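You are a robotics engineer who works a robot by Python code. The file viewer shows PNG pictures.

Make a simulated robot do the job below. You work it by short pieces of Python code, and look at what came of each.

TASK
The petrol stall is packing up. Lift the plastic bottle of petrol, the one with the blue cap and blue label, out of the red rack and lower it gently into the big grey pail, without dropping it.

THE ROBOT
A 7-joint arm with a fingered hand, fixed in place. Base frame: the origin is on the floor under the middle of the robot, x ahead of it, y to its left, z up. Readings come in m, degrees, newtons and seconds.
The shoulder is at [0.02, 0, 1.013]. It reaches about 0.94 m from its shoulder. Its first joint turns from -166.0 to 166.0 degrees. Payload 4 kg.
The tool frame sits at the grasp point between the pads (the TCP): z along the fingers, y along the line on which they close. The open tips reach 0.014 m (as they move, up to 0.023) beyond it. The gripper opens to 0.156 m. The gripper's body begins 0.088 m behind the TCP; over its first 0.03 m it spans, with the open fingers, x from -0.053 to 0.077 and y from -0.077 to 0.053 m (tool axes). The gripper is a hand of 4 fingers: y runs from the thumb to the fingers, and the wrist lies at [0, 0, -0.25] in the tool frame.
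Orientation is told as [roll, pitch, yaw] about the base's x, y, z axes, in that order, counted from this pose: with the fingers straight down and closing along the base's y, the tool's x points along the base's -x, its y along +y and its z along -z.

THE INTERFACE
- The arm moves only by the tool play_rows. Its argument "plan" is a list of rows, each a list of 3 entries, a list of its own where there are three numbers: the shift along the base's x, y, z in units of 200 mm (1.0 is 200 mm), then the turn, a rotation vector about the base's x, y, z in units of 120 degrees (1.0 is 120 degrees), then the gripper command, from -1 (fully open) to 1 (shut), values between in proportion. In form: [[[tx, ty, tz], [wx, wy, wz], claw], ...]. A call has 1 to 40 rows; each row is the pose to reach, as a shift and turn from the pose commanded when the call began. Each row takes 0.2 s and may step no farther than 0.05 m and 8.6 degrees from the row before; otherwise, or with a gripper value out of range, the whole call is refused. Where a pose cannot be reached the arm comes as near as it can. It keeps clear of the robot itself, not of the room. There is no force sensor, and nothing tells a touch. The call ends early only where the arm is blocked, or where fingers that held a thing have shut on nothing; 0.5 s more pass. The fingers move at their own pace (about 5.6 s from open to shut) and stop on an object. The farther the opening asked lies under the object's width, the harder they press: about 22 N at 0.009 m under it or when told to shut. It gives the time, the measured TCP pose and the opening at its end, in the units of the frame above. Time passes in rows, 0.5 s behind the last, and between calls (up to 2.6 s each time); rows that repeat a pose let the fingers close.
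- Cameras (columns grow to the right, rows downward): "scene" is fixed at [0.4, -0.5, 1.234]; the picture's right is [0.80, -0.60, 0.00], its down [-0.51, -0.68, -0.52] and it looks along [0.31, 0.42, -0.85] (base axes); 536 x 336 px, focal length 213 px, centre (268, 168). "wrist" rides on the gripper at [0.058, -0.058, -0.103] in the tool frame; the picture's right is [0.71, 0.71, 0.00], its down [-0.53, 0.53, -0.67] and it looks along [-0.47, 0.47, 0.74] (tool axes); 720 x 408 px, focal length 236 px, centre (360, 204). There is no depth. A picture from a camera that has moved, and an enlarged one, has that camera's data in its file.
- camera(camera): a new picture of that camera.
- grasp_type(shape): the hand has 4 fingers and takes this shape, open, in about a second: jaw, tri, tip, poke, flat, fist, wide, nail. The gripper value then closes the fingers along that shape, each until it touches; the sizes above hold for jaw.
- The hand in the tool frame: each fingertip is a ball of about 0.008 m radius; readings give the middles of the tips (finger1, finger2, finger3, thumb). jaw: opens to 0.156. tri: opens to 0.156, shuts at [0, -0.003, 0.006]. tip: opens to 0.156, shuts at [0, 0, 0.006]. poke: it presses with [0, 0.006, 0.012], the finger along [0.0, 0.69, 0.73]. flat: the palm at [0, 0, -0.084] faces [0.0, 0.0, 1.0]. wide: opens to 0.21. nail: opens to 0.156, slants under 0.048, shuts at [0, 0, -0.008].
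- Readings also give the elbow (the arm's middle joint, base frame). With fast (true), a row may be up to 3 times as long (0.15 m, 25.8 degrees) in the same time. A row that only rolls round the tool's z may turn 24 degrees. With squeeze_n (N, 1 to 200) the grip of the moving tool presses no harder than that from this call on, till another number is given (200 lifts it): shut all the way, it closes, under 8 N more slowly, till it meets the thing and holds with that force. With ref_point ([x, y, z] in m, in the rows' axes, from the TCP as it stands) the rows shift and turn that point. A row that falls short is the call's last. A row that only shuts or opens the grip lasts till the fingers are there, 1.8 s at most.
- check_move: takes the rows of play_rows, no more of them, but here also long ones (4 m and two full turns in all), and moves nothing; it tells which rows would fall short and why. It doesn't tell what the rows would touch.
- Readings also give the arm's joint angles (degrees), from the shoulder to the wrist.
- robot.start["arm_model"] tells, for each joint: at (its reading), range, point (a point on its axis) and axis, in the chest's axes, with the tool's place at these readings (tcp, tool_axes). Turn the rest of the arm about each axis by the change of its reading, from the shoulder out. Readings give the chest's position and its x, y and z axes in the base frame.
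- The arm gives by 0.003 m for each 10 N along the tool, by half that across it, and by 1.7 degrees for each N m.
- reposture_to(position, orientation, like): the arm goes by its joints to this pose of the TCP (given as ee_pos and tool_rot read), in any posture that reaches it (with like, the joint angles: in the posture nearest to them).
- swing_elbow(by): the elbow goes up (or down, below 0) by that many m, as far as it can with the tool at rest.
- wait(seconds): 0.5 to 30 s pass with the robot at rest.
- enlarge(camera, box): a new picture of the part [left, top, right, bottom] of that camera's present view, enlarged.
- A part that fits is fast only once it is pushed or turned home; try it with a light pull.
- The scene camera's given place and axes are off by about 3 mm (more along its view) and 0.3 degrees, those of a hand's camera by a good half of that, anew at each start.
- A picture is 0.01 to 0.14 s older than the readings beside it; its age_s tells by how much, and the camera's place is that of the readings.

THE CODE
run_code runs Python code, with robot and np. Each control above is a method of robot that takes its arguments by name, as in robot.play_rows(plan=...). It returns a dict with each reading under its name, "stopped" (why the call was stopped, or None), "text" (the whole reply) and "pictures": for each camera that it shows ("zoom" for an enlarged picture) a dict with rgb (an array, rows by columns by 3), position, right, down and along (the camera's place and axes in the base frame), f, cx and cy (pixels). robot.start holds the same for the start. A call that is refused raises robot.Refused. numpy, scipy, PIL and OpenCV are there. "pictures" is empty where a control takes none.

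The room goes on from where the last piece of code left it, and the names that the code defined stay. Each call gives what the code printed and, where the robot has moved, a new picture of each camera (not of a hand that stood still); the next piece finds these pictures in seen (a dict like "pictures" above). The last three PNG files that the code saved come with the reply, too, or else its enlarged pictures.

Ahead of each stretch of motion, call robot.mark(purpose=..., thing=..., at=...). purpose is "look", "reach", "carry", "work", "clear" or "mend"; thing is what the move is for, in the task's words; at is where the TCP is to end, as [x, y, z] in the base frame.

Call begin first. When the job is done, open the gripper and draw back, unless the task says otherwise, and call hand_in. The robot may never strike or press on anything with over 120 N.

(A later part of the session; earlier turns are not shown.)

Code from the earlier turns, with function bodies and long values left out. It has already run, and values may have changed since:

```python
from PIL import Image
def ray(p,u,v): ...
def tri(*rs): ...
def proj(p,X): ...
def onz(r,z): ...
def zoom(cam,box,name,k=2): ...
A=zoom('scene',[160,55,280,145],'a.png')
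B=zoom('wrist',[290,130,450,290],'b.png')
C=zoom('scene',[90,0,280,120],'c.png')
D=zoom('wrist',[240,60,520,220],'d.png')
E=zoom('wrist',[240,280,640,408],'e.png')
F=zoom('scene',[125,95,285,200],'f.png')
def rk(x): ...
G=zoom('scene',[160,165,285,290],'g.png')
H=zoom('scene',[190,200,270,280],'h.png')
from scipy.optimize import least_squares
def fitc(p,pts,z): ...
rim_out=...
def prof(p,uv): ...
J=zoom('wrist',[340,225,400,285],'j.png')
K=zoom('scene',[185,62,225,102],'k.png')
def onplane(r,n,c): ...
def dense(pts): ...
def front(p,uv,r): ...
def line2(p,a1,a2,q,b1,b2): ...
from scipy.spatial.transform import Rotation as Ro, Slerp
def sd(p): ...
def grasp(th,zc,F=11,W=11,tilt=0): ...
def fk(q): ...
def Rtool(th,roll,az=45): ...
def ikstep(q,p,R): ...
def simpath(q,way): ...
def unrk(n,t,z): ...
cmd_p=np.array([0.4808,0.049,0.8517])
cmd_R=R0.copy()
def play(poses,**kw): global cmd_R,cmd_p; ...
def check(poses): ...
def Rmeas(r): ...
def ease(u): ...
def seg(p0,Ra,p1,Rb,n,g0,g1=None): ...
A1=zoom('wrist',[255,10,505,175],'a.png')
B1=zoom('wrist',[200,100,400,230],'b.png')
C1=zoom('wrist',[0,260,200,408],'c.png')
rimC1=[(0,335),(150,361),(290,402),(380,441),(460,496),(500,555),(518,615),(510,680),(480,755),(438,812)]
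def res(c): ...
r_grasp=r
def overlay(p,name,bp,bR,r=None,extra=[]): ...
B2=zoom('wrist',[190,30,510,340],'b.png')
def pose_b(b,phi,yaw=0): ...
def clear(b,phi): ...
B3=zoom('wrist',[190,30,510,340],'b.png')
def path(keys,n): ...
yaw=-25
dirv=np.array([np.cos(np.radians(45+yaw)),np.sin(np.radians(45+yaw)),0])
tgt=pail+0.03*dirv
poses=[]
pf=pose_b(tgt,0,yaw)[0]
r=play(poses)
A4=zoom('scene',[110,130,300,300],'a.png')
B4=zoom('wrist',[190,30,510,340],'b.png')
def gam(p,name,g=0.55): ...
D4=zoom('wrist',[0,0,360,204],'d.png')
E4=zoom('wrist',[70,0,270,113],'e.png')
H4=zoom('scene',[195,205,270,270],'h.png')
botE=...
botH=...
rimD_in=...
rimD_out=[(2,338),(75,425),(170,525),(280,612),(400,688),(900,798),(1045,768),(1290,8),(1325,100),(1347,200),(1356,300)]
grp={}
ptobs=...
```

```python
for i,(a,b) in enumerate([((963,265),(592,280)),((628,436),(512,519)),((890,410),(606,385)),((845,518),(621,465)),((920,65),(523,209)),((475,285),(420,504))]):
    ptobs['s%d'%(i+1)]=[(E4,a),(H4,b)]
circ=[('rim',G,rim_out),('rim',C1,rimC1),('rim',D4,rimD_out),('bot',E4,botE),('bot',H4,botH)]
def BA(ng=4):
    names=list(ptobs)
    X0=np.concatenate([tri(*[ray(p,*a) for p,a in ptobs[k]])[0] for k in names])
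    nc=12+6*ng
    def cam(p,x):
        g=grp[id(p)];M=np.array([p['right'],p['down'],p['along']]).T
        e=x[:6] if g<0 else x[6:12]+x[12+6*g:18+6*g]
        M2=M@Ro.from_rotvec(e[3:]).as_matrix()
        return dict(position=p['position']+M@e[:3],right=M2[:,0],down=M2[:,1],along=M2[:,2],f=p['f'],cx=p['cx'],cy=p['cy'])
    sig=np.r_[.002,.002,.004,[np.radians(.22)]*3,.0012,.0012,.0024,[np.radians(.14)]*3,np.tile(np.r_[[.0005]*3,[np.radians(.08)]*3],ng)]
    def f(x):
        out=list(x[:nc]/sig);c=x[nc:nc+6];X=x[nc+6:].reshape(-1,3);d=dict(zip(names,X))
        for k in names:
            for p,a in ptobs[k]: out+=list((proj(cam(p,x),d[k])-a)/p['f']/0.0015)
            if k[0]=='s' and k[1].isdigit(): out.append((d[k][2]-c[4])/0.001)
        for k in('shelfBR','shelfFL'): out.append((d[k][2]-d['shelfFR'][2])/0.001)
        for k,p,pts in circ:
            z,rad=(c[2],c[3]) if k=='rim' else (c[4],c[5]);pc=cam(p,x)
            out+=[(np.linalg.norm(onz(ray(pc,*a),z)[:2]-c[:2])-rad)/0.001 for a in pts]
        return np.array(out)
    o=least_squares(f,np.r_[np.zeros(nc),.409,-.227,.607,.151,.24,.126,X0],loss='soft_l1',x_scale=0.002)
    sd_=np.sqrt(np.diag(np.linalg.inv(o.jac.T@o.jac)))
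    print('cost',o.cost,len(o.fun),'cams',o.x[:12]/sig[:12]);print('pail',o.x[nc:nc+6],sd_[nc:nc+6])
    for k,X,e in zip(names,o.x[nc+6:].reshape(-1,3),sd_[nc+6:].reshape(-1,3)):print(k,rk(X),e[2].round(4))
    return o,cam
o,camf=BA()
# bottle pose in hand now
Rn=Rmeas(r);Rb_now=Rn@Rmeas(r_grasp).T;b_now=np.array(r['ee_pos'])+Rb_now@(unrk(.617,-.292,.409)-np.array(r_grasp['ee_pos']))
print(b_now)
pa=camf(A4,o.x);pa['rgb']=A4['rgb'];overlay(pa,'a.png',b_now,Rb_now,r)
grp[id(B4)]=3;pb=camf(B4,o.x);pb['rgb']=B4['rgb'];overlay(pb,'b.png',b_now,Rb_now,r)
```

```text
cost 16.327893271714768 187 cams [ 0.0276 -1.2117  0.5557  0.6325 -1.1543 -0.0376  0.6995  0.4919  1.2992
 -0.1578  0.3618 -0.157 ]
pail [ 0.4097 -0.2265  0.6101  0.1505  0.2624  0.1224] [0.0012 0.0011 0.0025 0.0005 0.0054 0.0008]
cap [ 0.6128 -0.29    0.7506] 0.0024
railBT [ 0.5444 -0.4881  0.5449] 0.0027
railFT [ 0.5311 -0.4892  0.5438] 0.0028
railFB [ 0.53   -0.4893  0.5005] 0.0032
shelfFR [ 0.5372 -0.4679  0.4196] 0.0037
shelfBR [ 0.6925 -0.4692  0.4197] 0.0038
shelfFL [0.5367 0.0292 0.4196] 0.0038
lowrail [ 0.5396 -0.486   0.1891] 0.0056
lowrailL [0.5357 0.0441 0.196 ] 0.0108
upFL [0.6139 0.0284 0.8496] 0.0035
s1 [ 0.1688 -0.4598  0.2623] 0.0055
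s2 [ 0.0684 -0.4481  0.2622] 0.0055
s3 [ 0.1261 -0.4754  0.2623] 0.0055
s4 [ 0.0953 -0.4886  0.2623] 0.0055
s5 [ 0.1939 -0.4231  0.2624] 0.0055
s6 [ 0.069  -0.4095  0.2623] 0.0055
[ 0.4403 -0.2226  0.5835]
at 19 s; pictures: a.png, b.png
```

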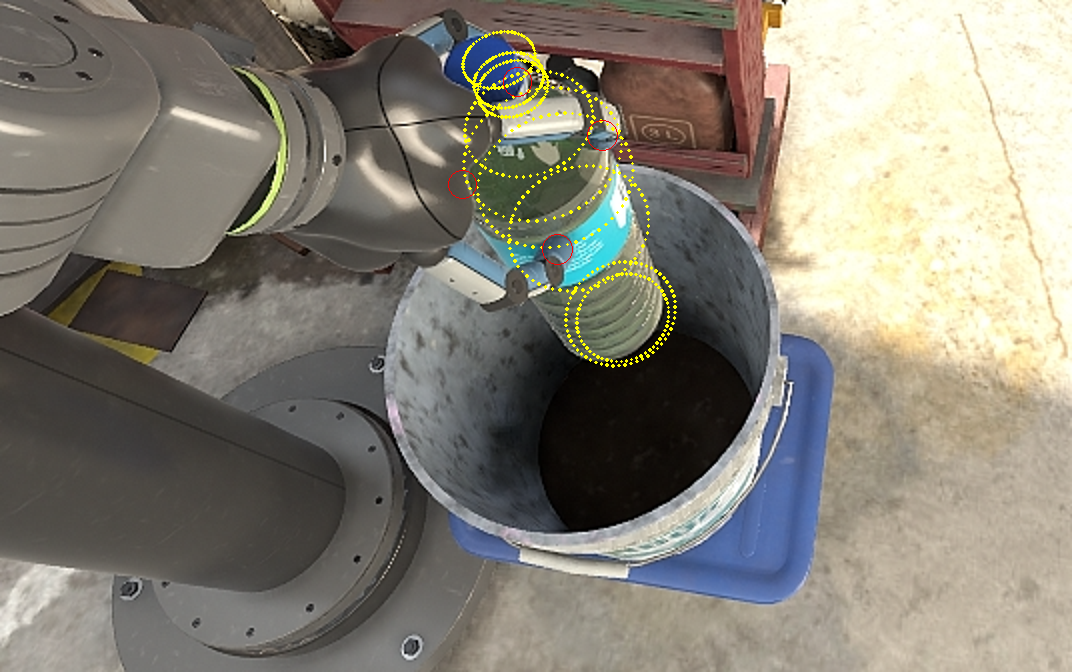

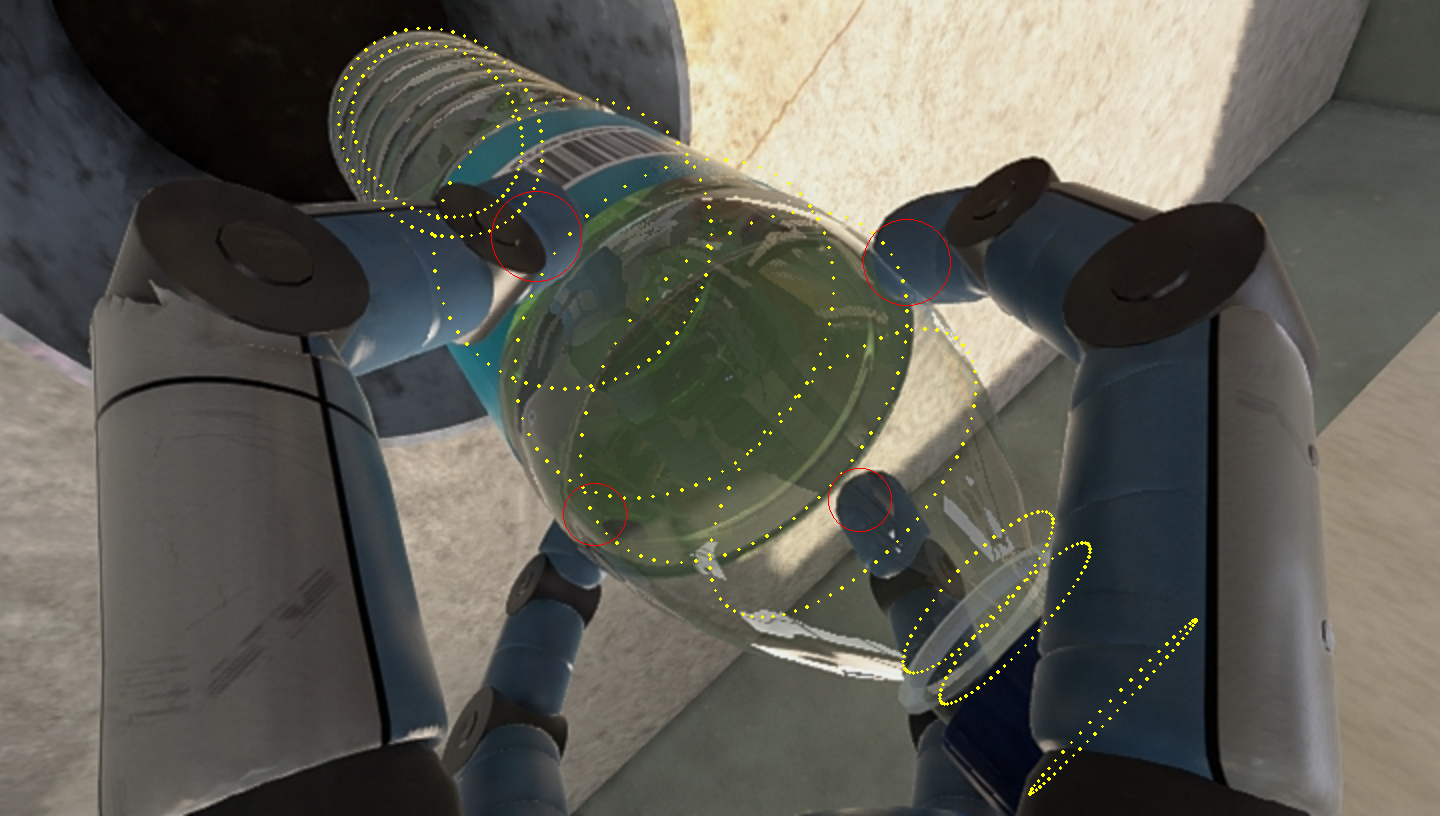

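```python
latv=np.array([-dirv[1],dirv[0],0])
p5=cmd_p-0.007*latv+0.003*dirv;p5[2]=0.527
robot.mark(purpose='carry',thing='plastic bottle of petrol',at=[float(p5[0]),float(p5[1]),0.51])
r=play(seg(cmd_p,cmd_R,p5,cmd_R,20,1))
A5=zoom('scene',[140,160,290,290],'a.png')
B5=zoom('wrist',[190,30,510,340],'b.png');gam(B5,'b.png')
D5=zoom('wrist',[0,0,360,204],'d.png');gam(D5,'d.png',0.45)
for q_ in [(963,265),(628,436),(890,410),(845,518),(920,65),(475,285),(710,340),(960,745)]: print(q_,proj(D5,onz(ray(E4,*q_),0.255)))
```

```text
clock: 24.0
ee_pos: [0.4368, -0.2273, 0.5257]
tool_rot: [26.3, 24.0, -109.6]
width: 0.0821
shape: jaw
fingertips: [[0.0456, -0.0004, 0.0059], [-0.0003, 0.0434, 0.006], [-0.0515, -0.0006, 0.0055], [0.0003, -0.0511, 0.0061]]
joint angles: [81.4, 82.2, 36.2, 103.9, 37.6, -1.3, -87.2]
elbow: [0.0896, -0.3193, 1.0298]
joints allow a turn about the tool's z of: [330.0, -280.0]
chest position: [-0.0005, 0.0002, 1.013]
chest axes: [[1.0, 0.0, -0.0002], [0.0, 1.0, 0.0001], [0.0002, -0.0001, 1.0]]
stopped None err [ 0.0015  0.0014 -0.0013] rot err [ 0.0651 -0.0493 -0.2607]
(963, 265) [968.8549 240.6715]
(628, 436) [658.6707 412.6302]
(890, 410) [897.671 372.352]
(845, 518) [853.8224 467.8673]
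(920, 65) [942.1049  55.6269]
(475, 285) [507.2403 281.5457]
(710, 340) [737.4573 320.6432]
(960, 745) [940.3524 641.2392]
at 24 s; pictures: scene, wrist, a.png, b.png, d.png
```

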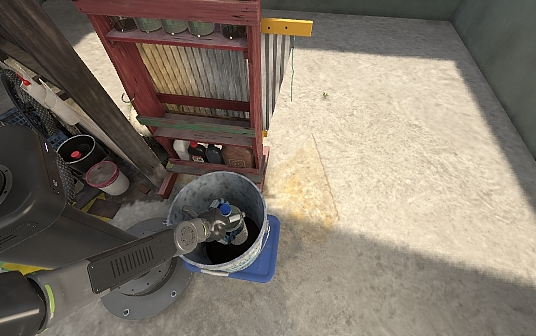

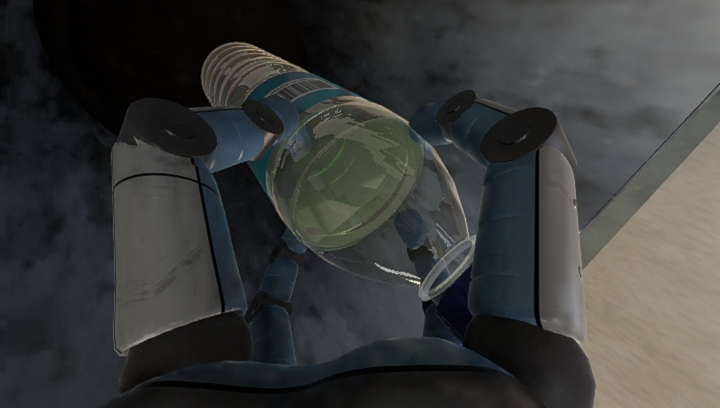

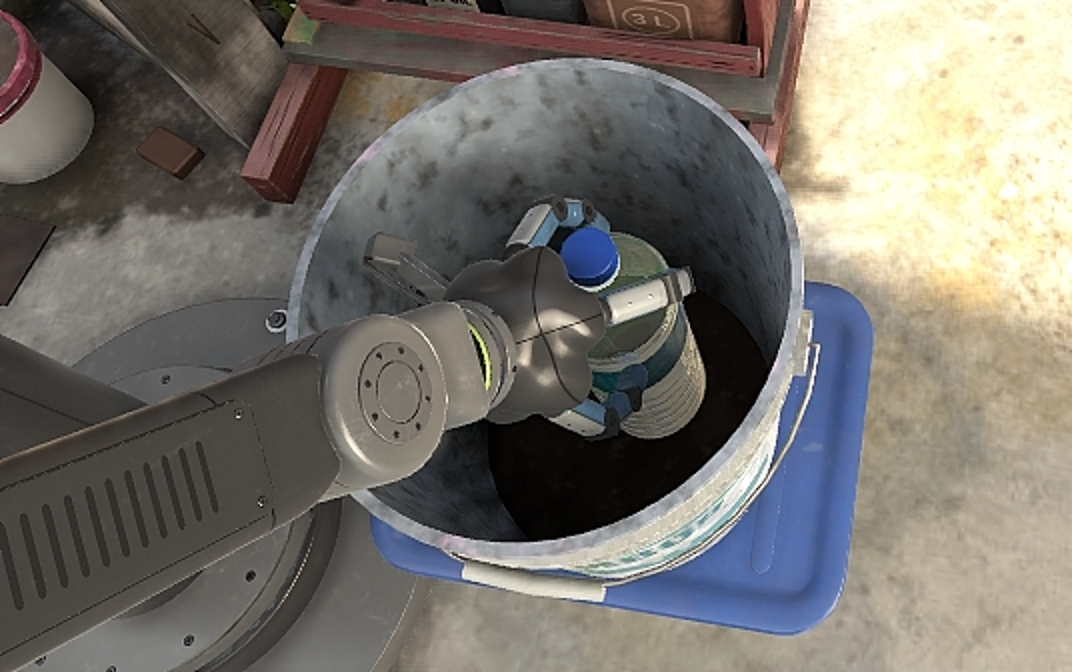

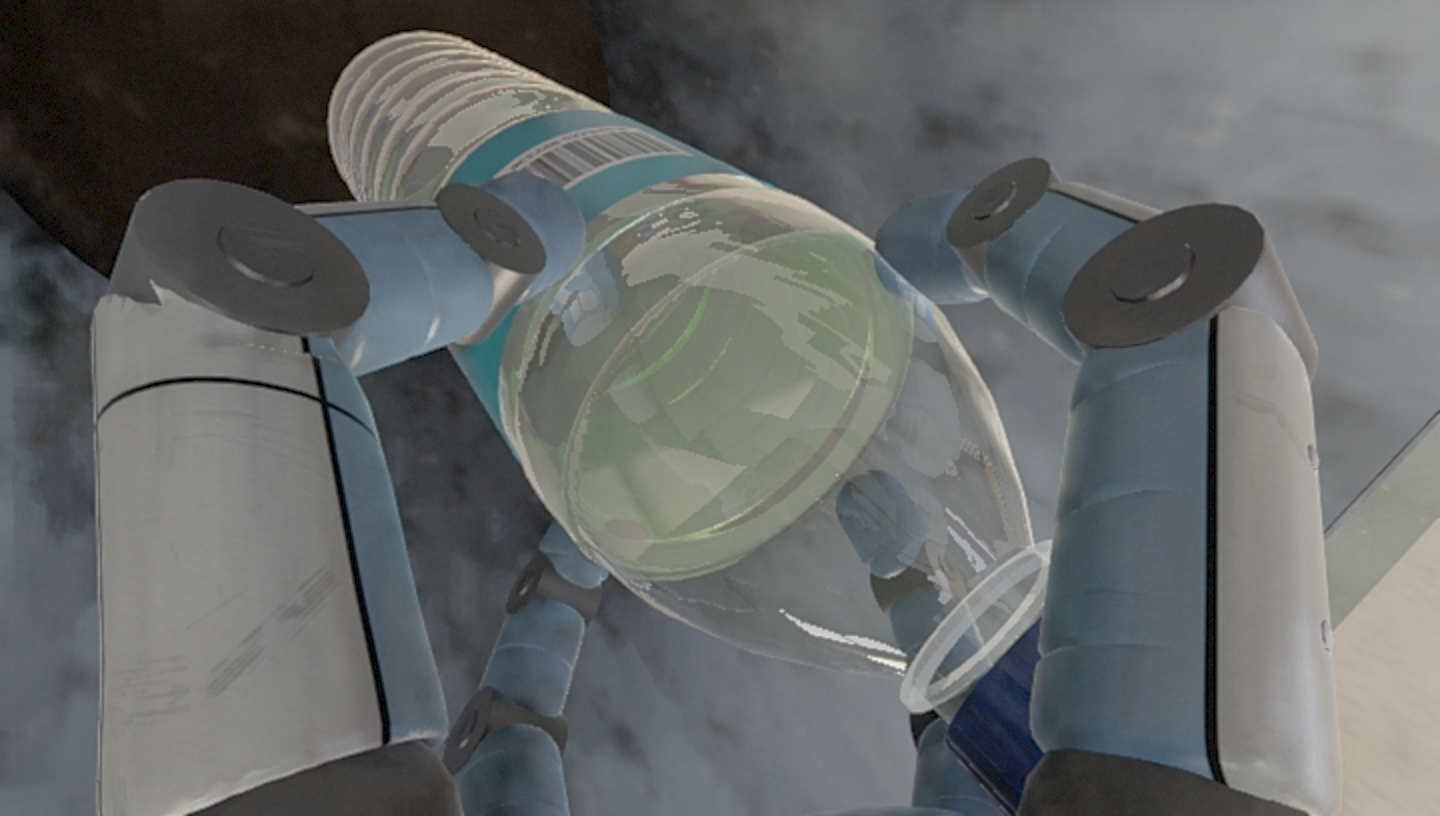

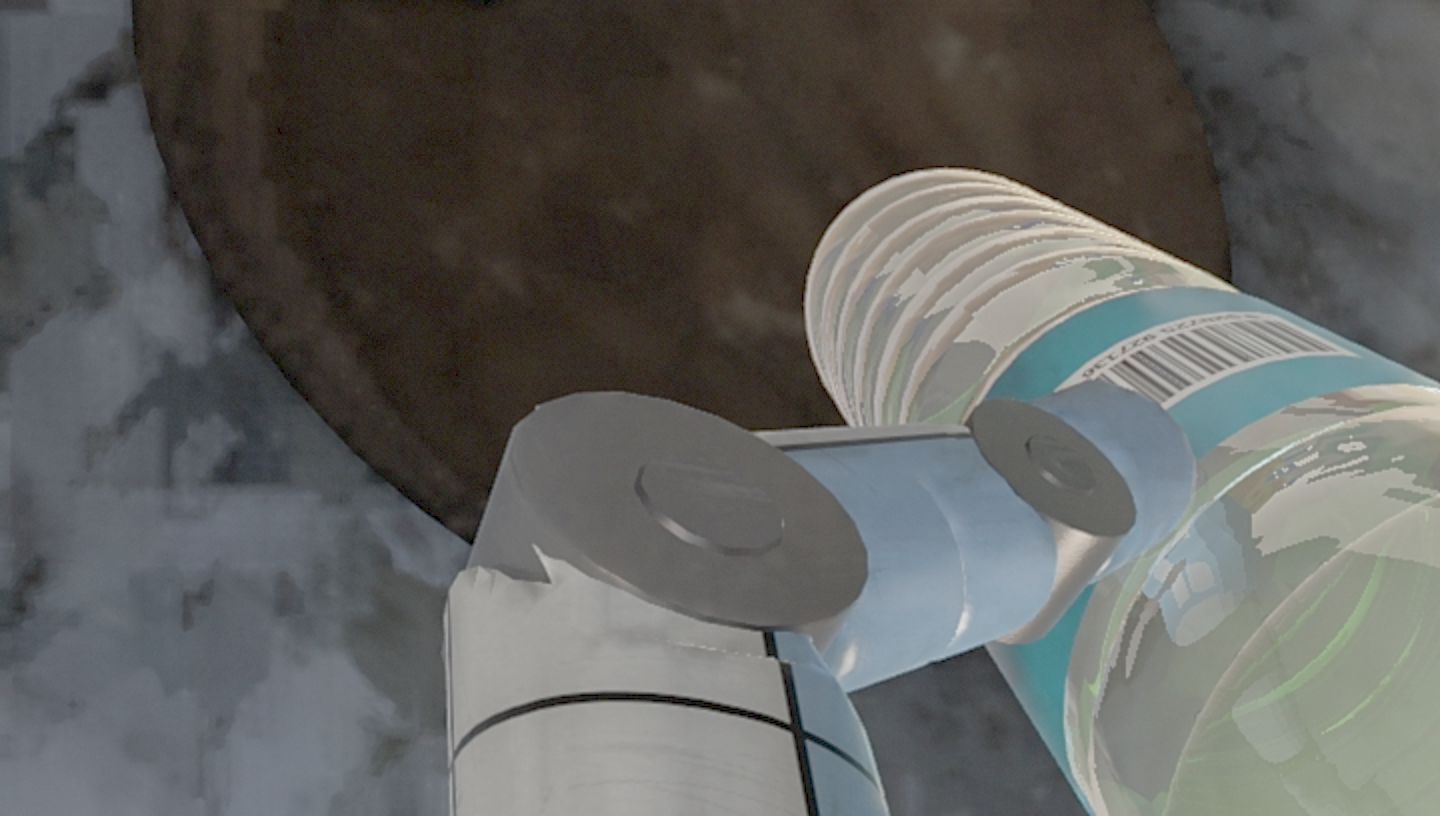

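```python
botD5=[(133,20),(138,75),(155,140),(190,228),(240,315),(300,395),(380,475),(465,540),(1152,10),(1188,90),(1215,175),(1230,270)]
for z in (0.245,0.25,0.255,0.26,0.265): print(z,fitc(E4,botE,z),fitc(D5,botD5,z))
grp[id(D5)]=4;circ.append(('bot',D5,botD5))
ptobs['s5'].append((D5,(944,55)))
ptobs['shelfFR'].append((B2,(421,481))) if False else None
o,camf=BA(5)
```

```text
0.245 (array([ 0.4097, -0.2251,  0.1257]), np.float64(0.00026895900844639553)) (array([ 0.4109, -0.2244,  0.1281]), np.float64(0.0006346288972207126))
0.25 (array([ 0.4092, -0.2247,  0.1248]), np.float64(0.0002669883240069698)) (array([ 0.4101, -0.2237,  0.1264]), np.float64(0.000625985082292807))
0.255 (array([ 0.4088, -0.2242,  0.1239]), np.float64(0.00026501763961248037)) (array([ 0.4093, -0.2229,  0.1246]), np.float64(0.0006173412670014561))
0.26 (array([ 0.4083, -0.2238,  0.123 ]), np.float64(0.00026304695517000154)) (array([ 0.4085, -0.2222,  0.1229]), np.float64(0.0006086974525089661))
0.265 (array([ 0.4078, -0.2234,  0.1221]), np.float64(0.0002610762707621894)) (array([ 0.4077, -0.2214,  0.1211]), np.float64(0.0006000536375427162))
cost 20.399966948283875 207 cams [ 0.0479 -1.989   0.7596  0.207  -0.9509 -0.2895  0.5716  0.5168  1.8034
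  0.1031  0.1023 -0.4368]
pail [ 0.4107 -0.2263  0.6095  0.1504  0.2587  0.1228] [0.0012 0.0009 0.0024 0.0004 0.0034 0.0006]
cap [ 0.6128 -0.2905  0.7499] 0.0024
railBT [ 0.5448 -0.4886  0.5441] 0.0027
railFT [ 0.5315 -0.4896  0.543 ] 0.0027
railFB [ 0.5304 -0.4898  0.4997] 0.003
shelfFR [ 0.5377 -0.4687  0.4184] 0.0034
shelfBR [ 0.6929 -0.4698  0.4185] 0.0035
shelfFL [0.5369 0.0283 0.4184] 0.0035
lowrail [ 0.54   -0.4869  0.1875] 0.005
lowrailL [0.5364 0.044  0.1931] 0.0102
upFL [0.6139 0.0274 0.8484] 0.0035
s1 [ 0.1698 -0.4603  0.2586] 0.0036
s2 [ 0.069  -0.4487  0.2585] 0.0036
s3 [ 0.1269 -0.476   0.2586] 0.0036
s4 [ 0.096  -0.4893  0.2586] 0.0036
s5 [ 0.1944 -0.4234  0.2586] 0.0035
s6 [ 0.0695 -0.4099  0.2586] 0.0036
at 24 s; pictures: none, as the robot has not moved
```

```python
import cv2
p6=cmd_p.copy();p6[2]=0.5055
robot.mark(purpose='carry',thing='plastic bottle of petrol',at=[float(v) for v in p6])
r=play(seg(cmd_p,cmd_R,p6,cmd_R,7,1))
B6=zoom('wrist',[190,30,510,340],'b.png');gam(B6,'b.png')
A6=zoom('scene',[140,160,290,290],'a.png')
def shift(a,b,box,m=25):
    x0,y0,x1,y1=box
    ga=cv2.cvtColor(a['rgb'],cv2.COLOR_RGB2GRAY);gb=cv2.cvtColor(b['rgb'],cv2.COLOR_RGB2GRAY)
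    res=cv2.matchTemplate(gb[y0-m:y1+m,x0-m:x1+m],ga[y0:y1,x0:x1],cv2.TM_CCOEFF_NORMED);_,v,_,l=cv2.minMaxLoc(res);return l[0]-m,l[1]-m,round(v,2)
boxes={'barcode':(530,125,680,175),'ring':(890,640,970,720),'base':(325,30,480,150),'knuckle':(1100,235,1210,310)}
for k,bx in boxes.items(): print(k,'now',shift(B5,B6,bx),'on shelf',shift(B3,B2,bx))
```

```text
clock: 25.9
ee_pos: [0.4359, -0.2288, 0.5056]
tool_rot: [26.5, 24.0, -109.6]
width: 0.0821
shape: jaw
fingertips: [[0.0456, -0.0004, 0.0059], [-0.0003, 0.0434, 0.006], [-0.0515, -0.0006, 0.0055], [0.0003, -0.0511, 0.0061]]
joint angles: [81.4, 85.9, 35.8, 100.9, 36.1, -1.3, -87.7]
elbow: [0.0912, -0.3198, 1.0074]
joints allow a turn about the tool's z of: [330.0, -270.0]
chest position: [-0.0005, 0.0002, 1.013]
chest axes: [[1.0, 0.0, -0.0001], [0.0, 1.0, 0.0001], [0.0001, -0.0001, 1.0]]
stopped None err [ 0.0006 -0.0001  0.0001] rot err [-0.0998 -0.1281 -0.3419]
barcode now (0, 0, 0.97) on shelf (2, 2, 0.89)
ring now (0, 0, 0.89) on shelf (9, 2, 0.95)
base now (0, 0, 0.97) on shelf (1, 3, 0.91)
knuckle now (0, 0, 0.99) on shelf (3, 0, 0.93)
at 26 s; pictures: scene, wrist, b.png, a.png
```

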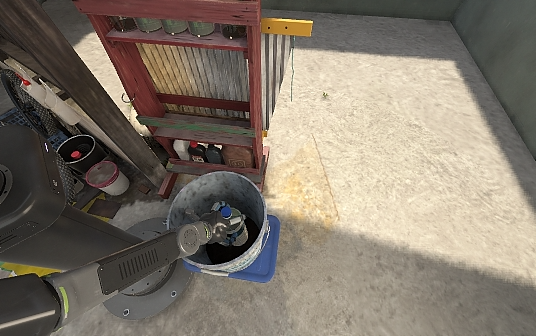

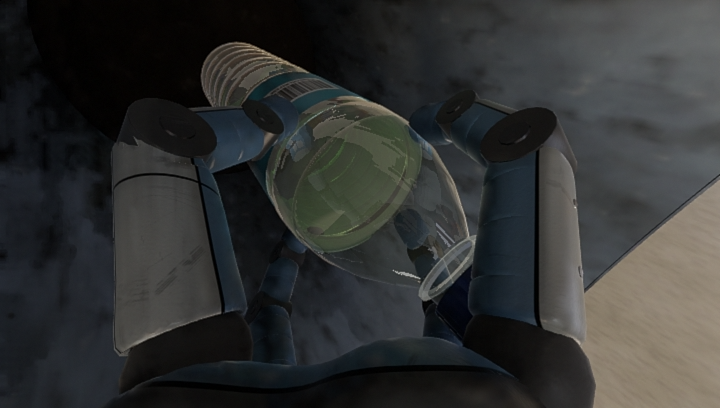

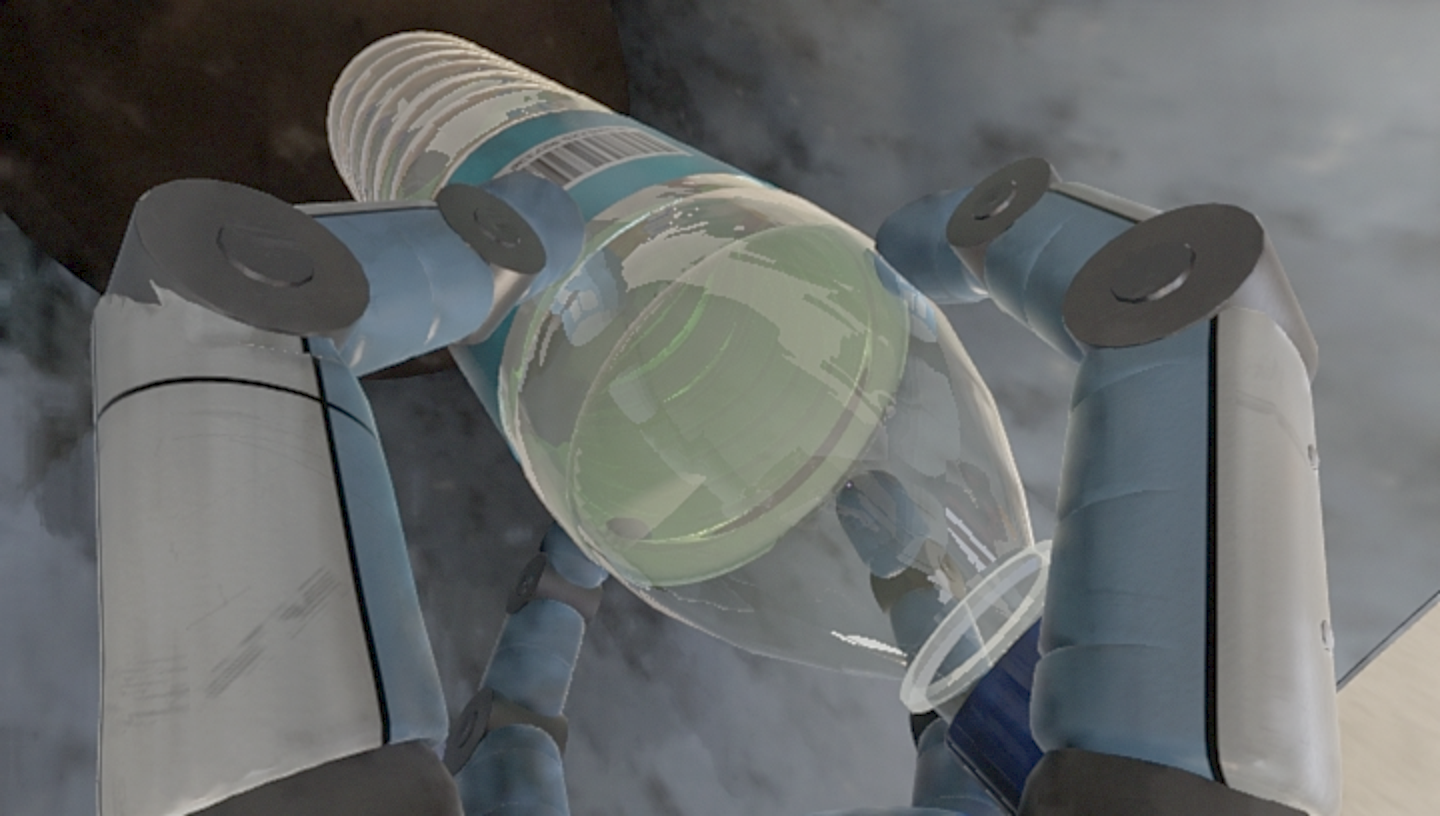

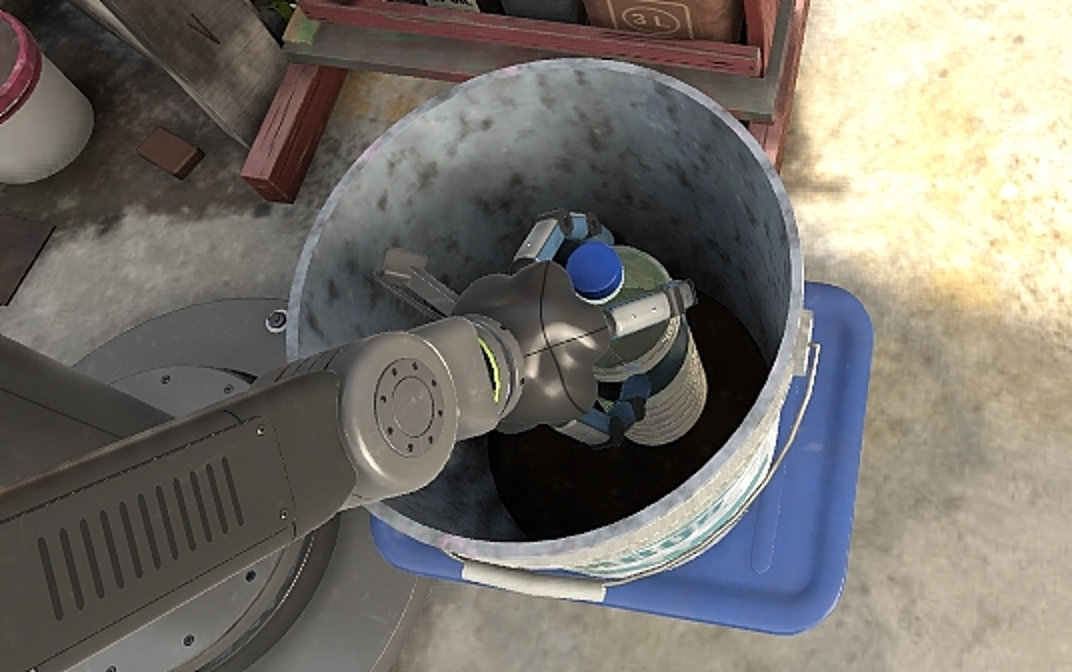

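```python
p7=cmd_p.copy();p7[2]-=0.003
robot.mark(purpose='carry',thing='plastic bottle of petrol',at=[float(v) for v in p7])
r=play(seg(cmd_p,cmd_R,p7,cmd_R,2,1))
B7=zoom('wrist',[190,30,510,340],'b.png');gam(B7,'b.png')
A7=zoom('scene',[140,160,290,290],'a.png')
for k,bx in boxes.items(): print(k,'now',shift(B5,B7,bx))
print('floor',shift(B6,B7,(200,90,320,170)),'rim',shift(B6,B7,(1345,600,1410,690)))
print('pail',shift(A5,A7,(450,530,650,610)),'bottle',shift(A6,A7,(640,390,710,450)),'cap',shift(A6,A7,(565,240,625,300)))
```

```text
clock: 26.6
ee_pos: [0.4343, -0.2281, 0.5014]
tool_rot: [26.4, 24.1, -109.5]
width: 0.0821
shape: jaw
fingertips: [[0.0456, -0.0004, 0.0059], [-0.0003, 0.0434, 0.006], [-0.0515, -0.0006, 0.0055], [0.0003, -0.0511, 0.0061]]
joint angles: [81.5, 86.3, 35.8, 100.8, 35.9, -1.5, -87.8]
elbow: [0.09, -0.3217, 1.0037]
joints allow a turn about the tool's z of: [330.0, -270.0]
chest position: [-0.0005, 0.0002, 1.013]
chest axes: [[1.0, 0.0, -0.0001], [0.0, 1.0, 0.0001], [0.0001, -0.0001, 1.0]]
stopped None err [-0.001   0.0006 -0.0011] rot err [ 0.0259 -0.1789 -0.2013]
barcode now (0, 0, 0.97)
ring now (0, 0, 0.88)
base now (0, 0, 0.97)
knuckle now (0, 0, 0.98)
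floor (1, 4, 0.92) rim (8, 8, 1.0)
pail (0, 0, 1.0) bottle (-1, 0, 0.98) cap (-1, 0, 0.93)
at 27 s; pictures: scene, wrist, b.png, a.png
```

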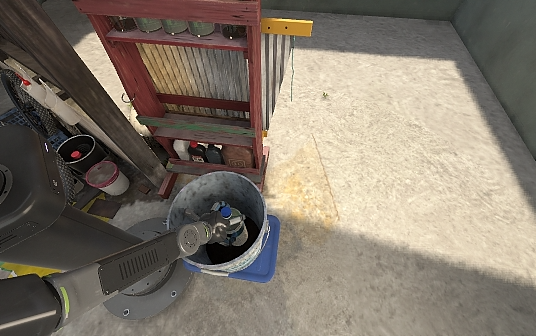

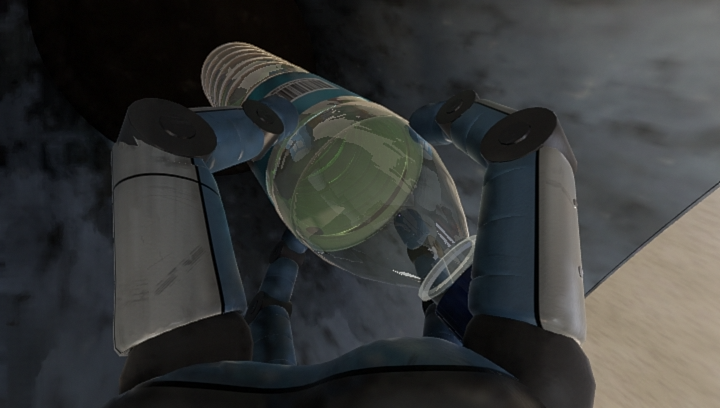

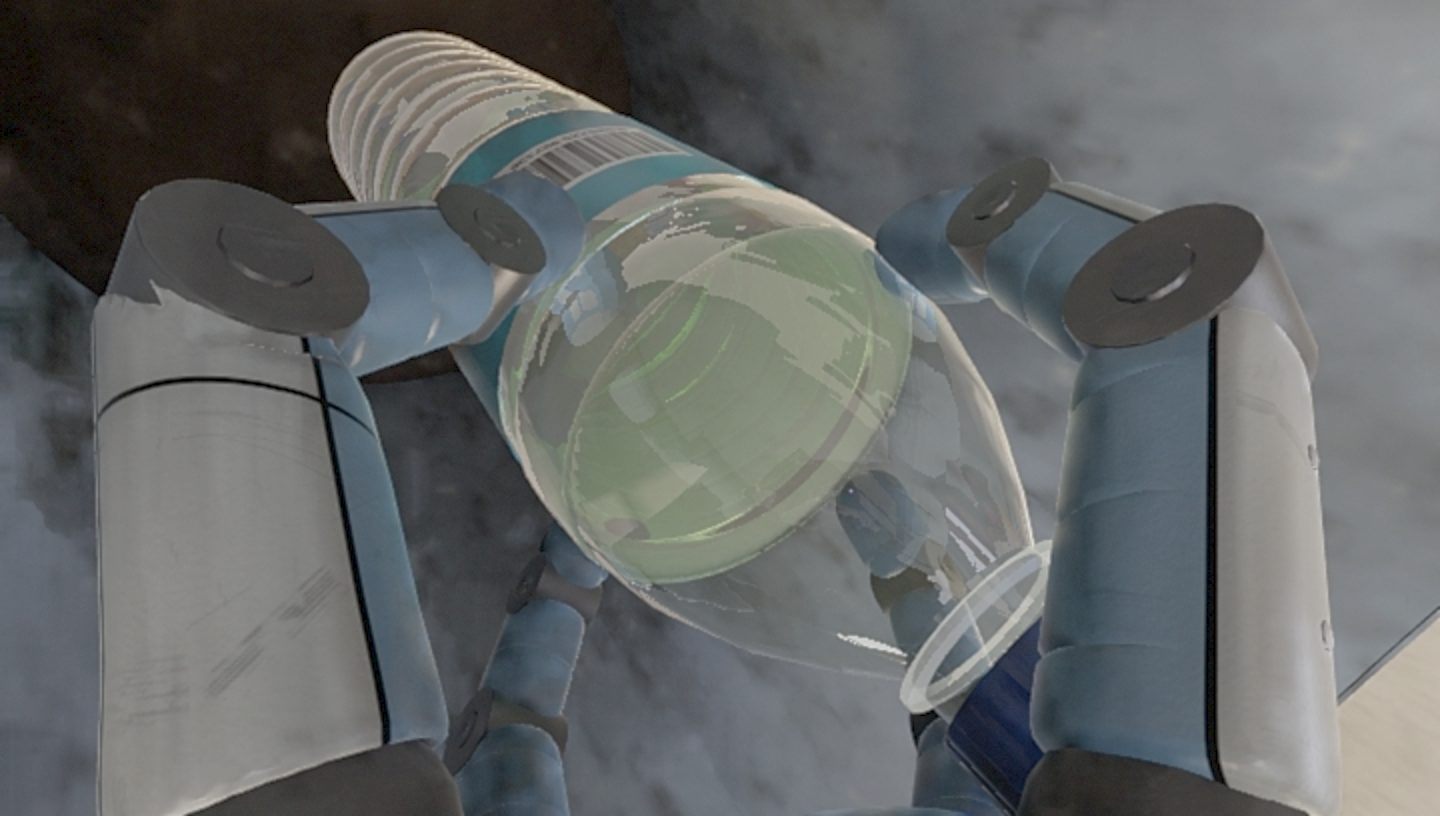

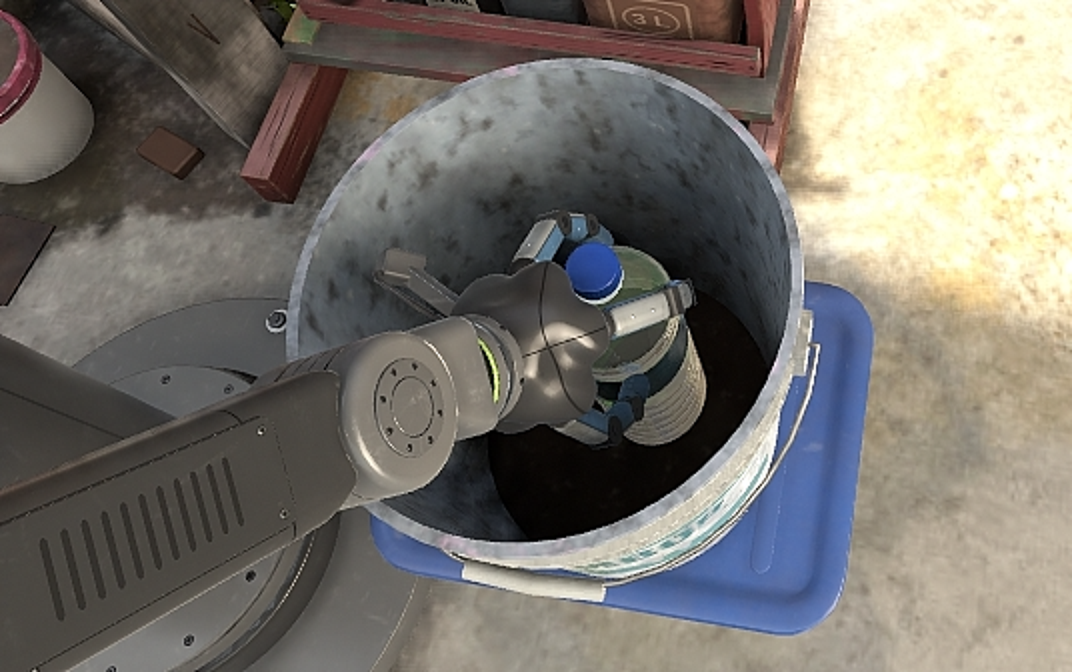

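```python
p8=cmd_p.copy();p8[2]-=0.005
robot.mark(purpose='carry',thing='plastic bottle of petrol',at=[float(v) for v in p8])
r=play(seg(cmd_p,cmd_R,p8,cmd_R,3,1))
B8=zoom('wrist',[190,30,510,340],'b.png');gam(B8,'b.png')
A8=zoom('scene',[140,160,290,290],'a.png')
for k,bx in boxes.items(): print(k,'now',shift(B5,B8,bx))
print('floor',shift(B7,B8,(200,90,320,170)),'rim',shift(B7,B8,(1345,610,1410,700)))
print('pail',shift(A5,A8,(450,530,650,610)),'bottle',shift(A7,A8,(640,390,710,450)),'cap',shift(A7,A8,(565,240,625,300)))
```

```text
clock: 27.6
ee_pos: [0.4359, -0.2279, 0.4982]
tool_rot: [26.3, 24.0, -109.6]
width: 0.0818
shape: jaw
fingertips: [[0.0456, -0.0004, 0.0059], [0.0001, 0.0452, 0.0062], [-0.0515, -0.0006, 0.0055], [0.0003, -0.0511, 0.0061]]
joint angles: [81.3, 86.9, 35.7, 100.1, 35.7, -1.4, -87.8]
elbow: [0.0917, -0.3202, 0.9994]
joints allow a turn about the tool's z of: [330.0, -270.0]
chest position: [-0.0005, 0.0003, 1.013]
chest axes: [[1.0, 0.0, -0.0001], [0.0, 1.0, 0.0], [0.0001, 0.0, 1.0]]
stopped None err [0.0006 0.0008 0.0007] rot err [ 0.0651 -0.0493 -0.2607]
barcode now (1, 0, 0.95)
ring now (7, -1, 0.81)
base now (-2, 0, 0.94)
knuckle now (1, 0, 0.97)
floor (0, 2, 0.9) rim (19, 14, 0.99)
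pail (0, 0, 0.99) bottle (1, 1, 0.96) cap (3, 0, 0.92)
at 28 s; pictures: scene, wrist, b.png, a.png
```

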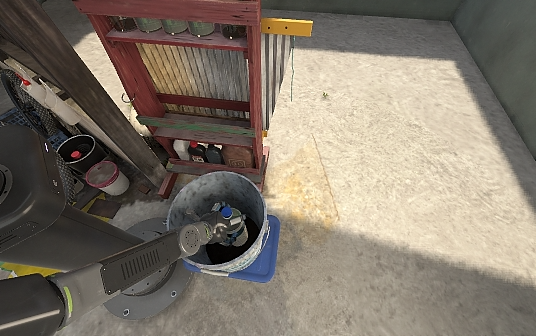

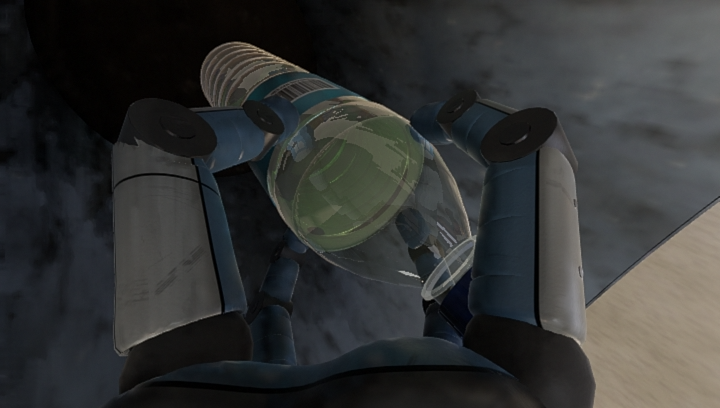

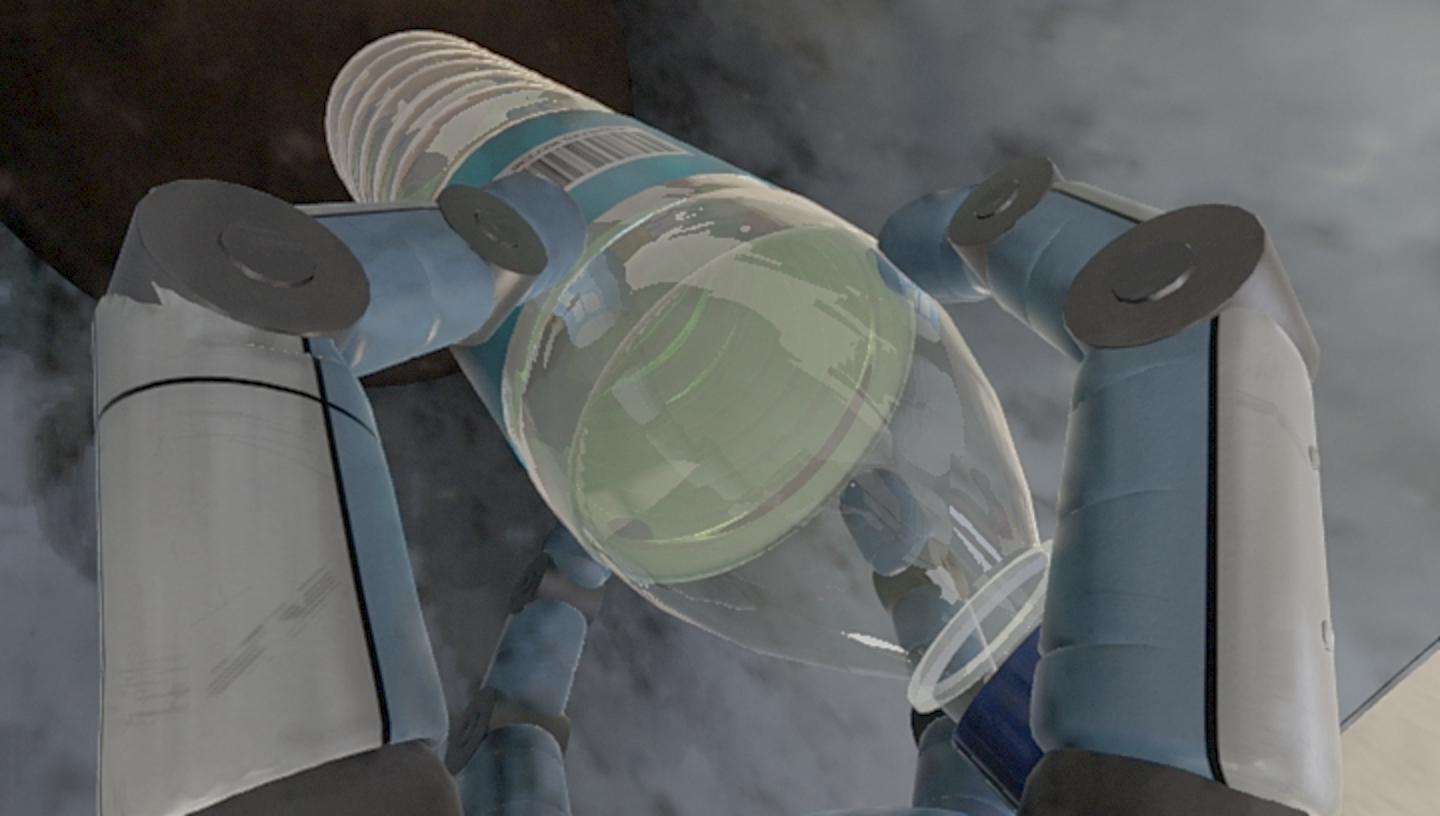

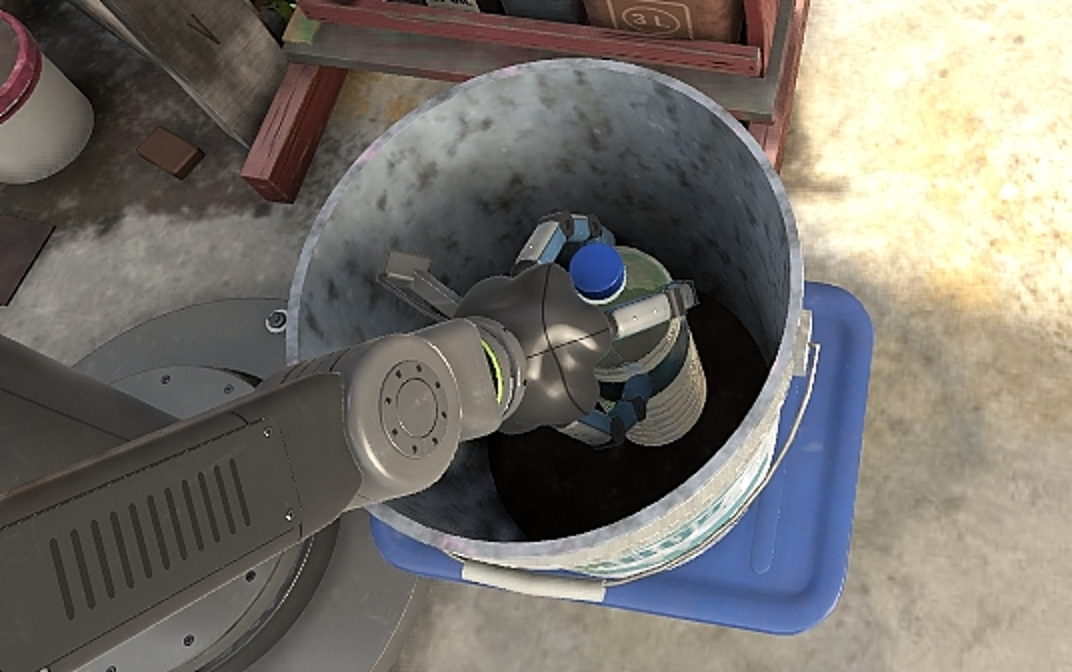

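```python
p9=cmd_p-0.03*dirv;p9[2]=0.76
robot.mark(purpose='clear',thing='plastic bottle of petrol',at=[float(v) for v in p9])
ps=[(cmd_p.copy(),cmd_R,-0.62)]
up=seg(cmd_p,cmd_R,p9,cmd_R,14,-0.62)
ps+=[(p,R,max(-1,-0.62-0.04*(i+1))) for i,(p,R,_) in enumerate(up)]
r=play(ps)
A9=zoom('scene',[140,160,290,290],'a.png')
B9=zoom('wrist',[0,0,460,260],'b.png');gam(B9,'b.png',0.7)
C9=zoom('scene',[60,0,320,200],'c.png')
print('pail',shift(A5,A9,(450,530,650,610)),'bottle',shift(A8,A9,(640,390,710,450)),'cap',shift(A8,A9,(565,240,625,300)))
```

```text
clock: 32.4
ee_pos: [0.4076, -0.2386, 0.7599]
tool_rot: [26.5, 23.9, -109.4]
width: 0.1544
shape: jaw
fingertips: [[0.0856, 0.0005, 0.0066], [-0.0004, 0.0861, 0.0053], [-0.0859, 0.0001, 0.0057], [0.0, -0.0861, 0.0053]]
joint angles: [80.5, 34.8, 34.2, 125.3, 48.0, 20.0, -72.8]
elbow: [0.075, -0.2021, 1.2645]
joints allow a turn about the tool's z of: [260.0, -200.0]
chest position: [-0.0006, 0.0003, 1.013]
chest axes: [[1.0, 0.0, 0.0], [0.0, 1.0, 0.0], [0.0, 0.0, 1.0]]
stopped None err [ 0.0005  0.0003 -0.0001] rot err [-0.1429 -0.0381 -0.1418]
pail (-1, -1, 0.94) bottle (2, 1, 0.93) cap (2, -1, 0.73)
at 32 s; pictures: scene, wrist, a.png, b.png, c.png
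```

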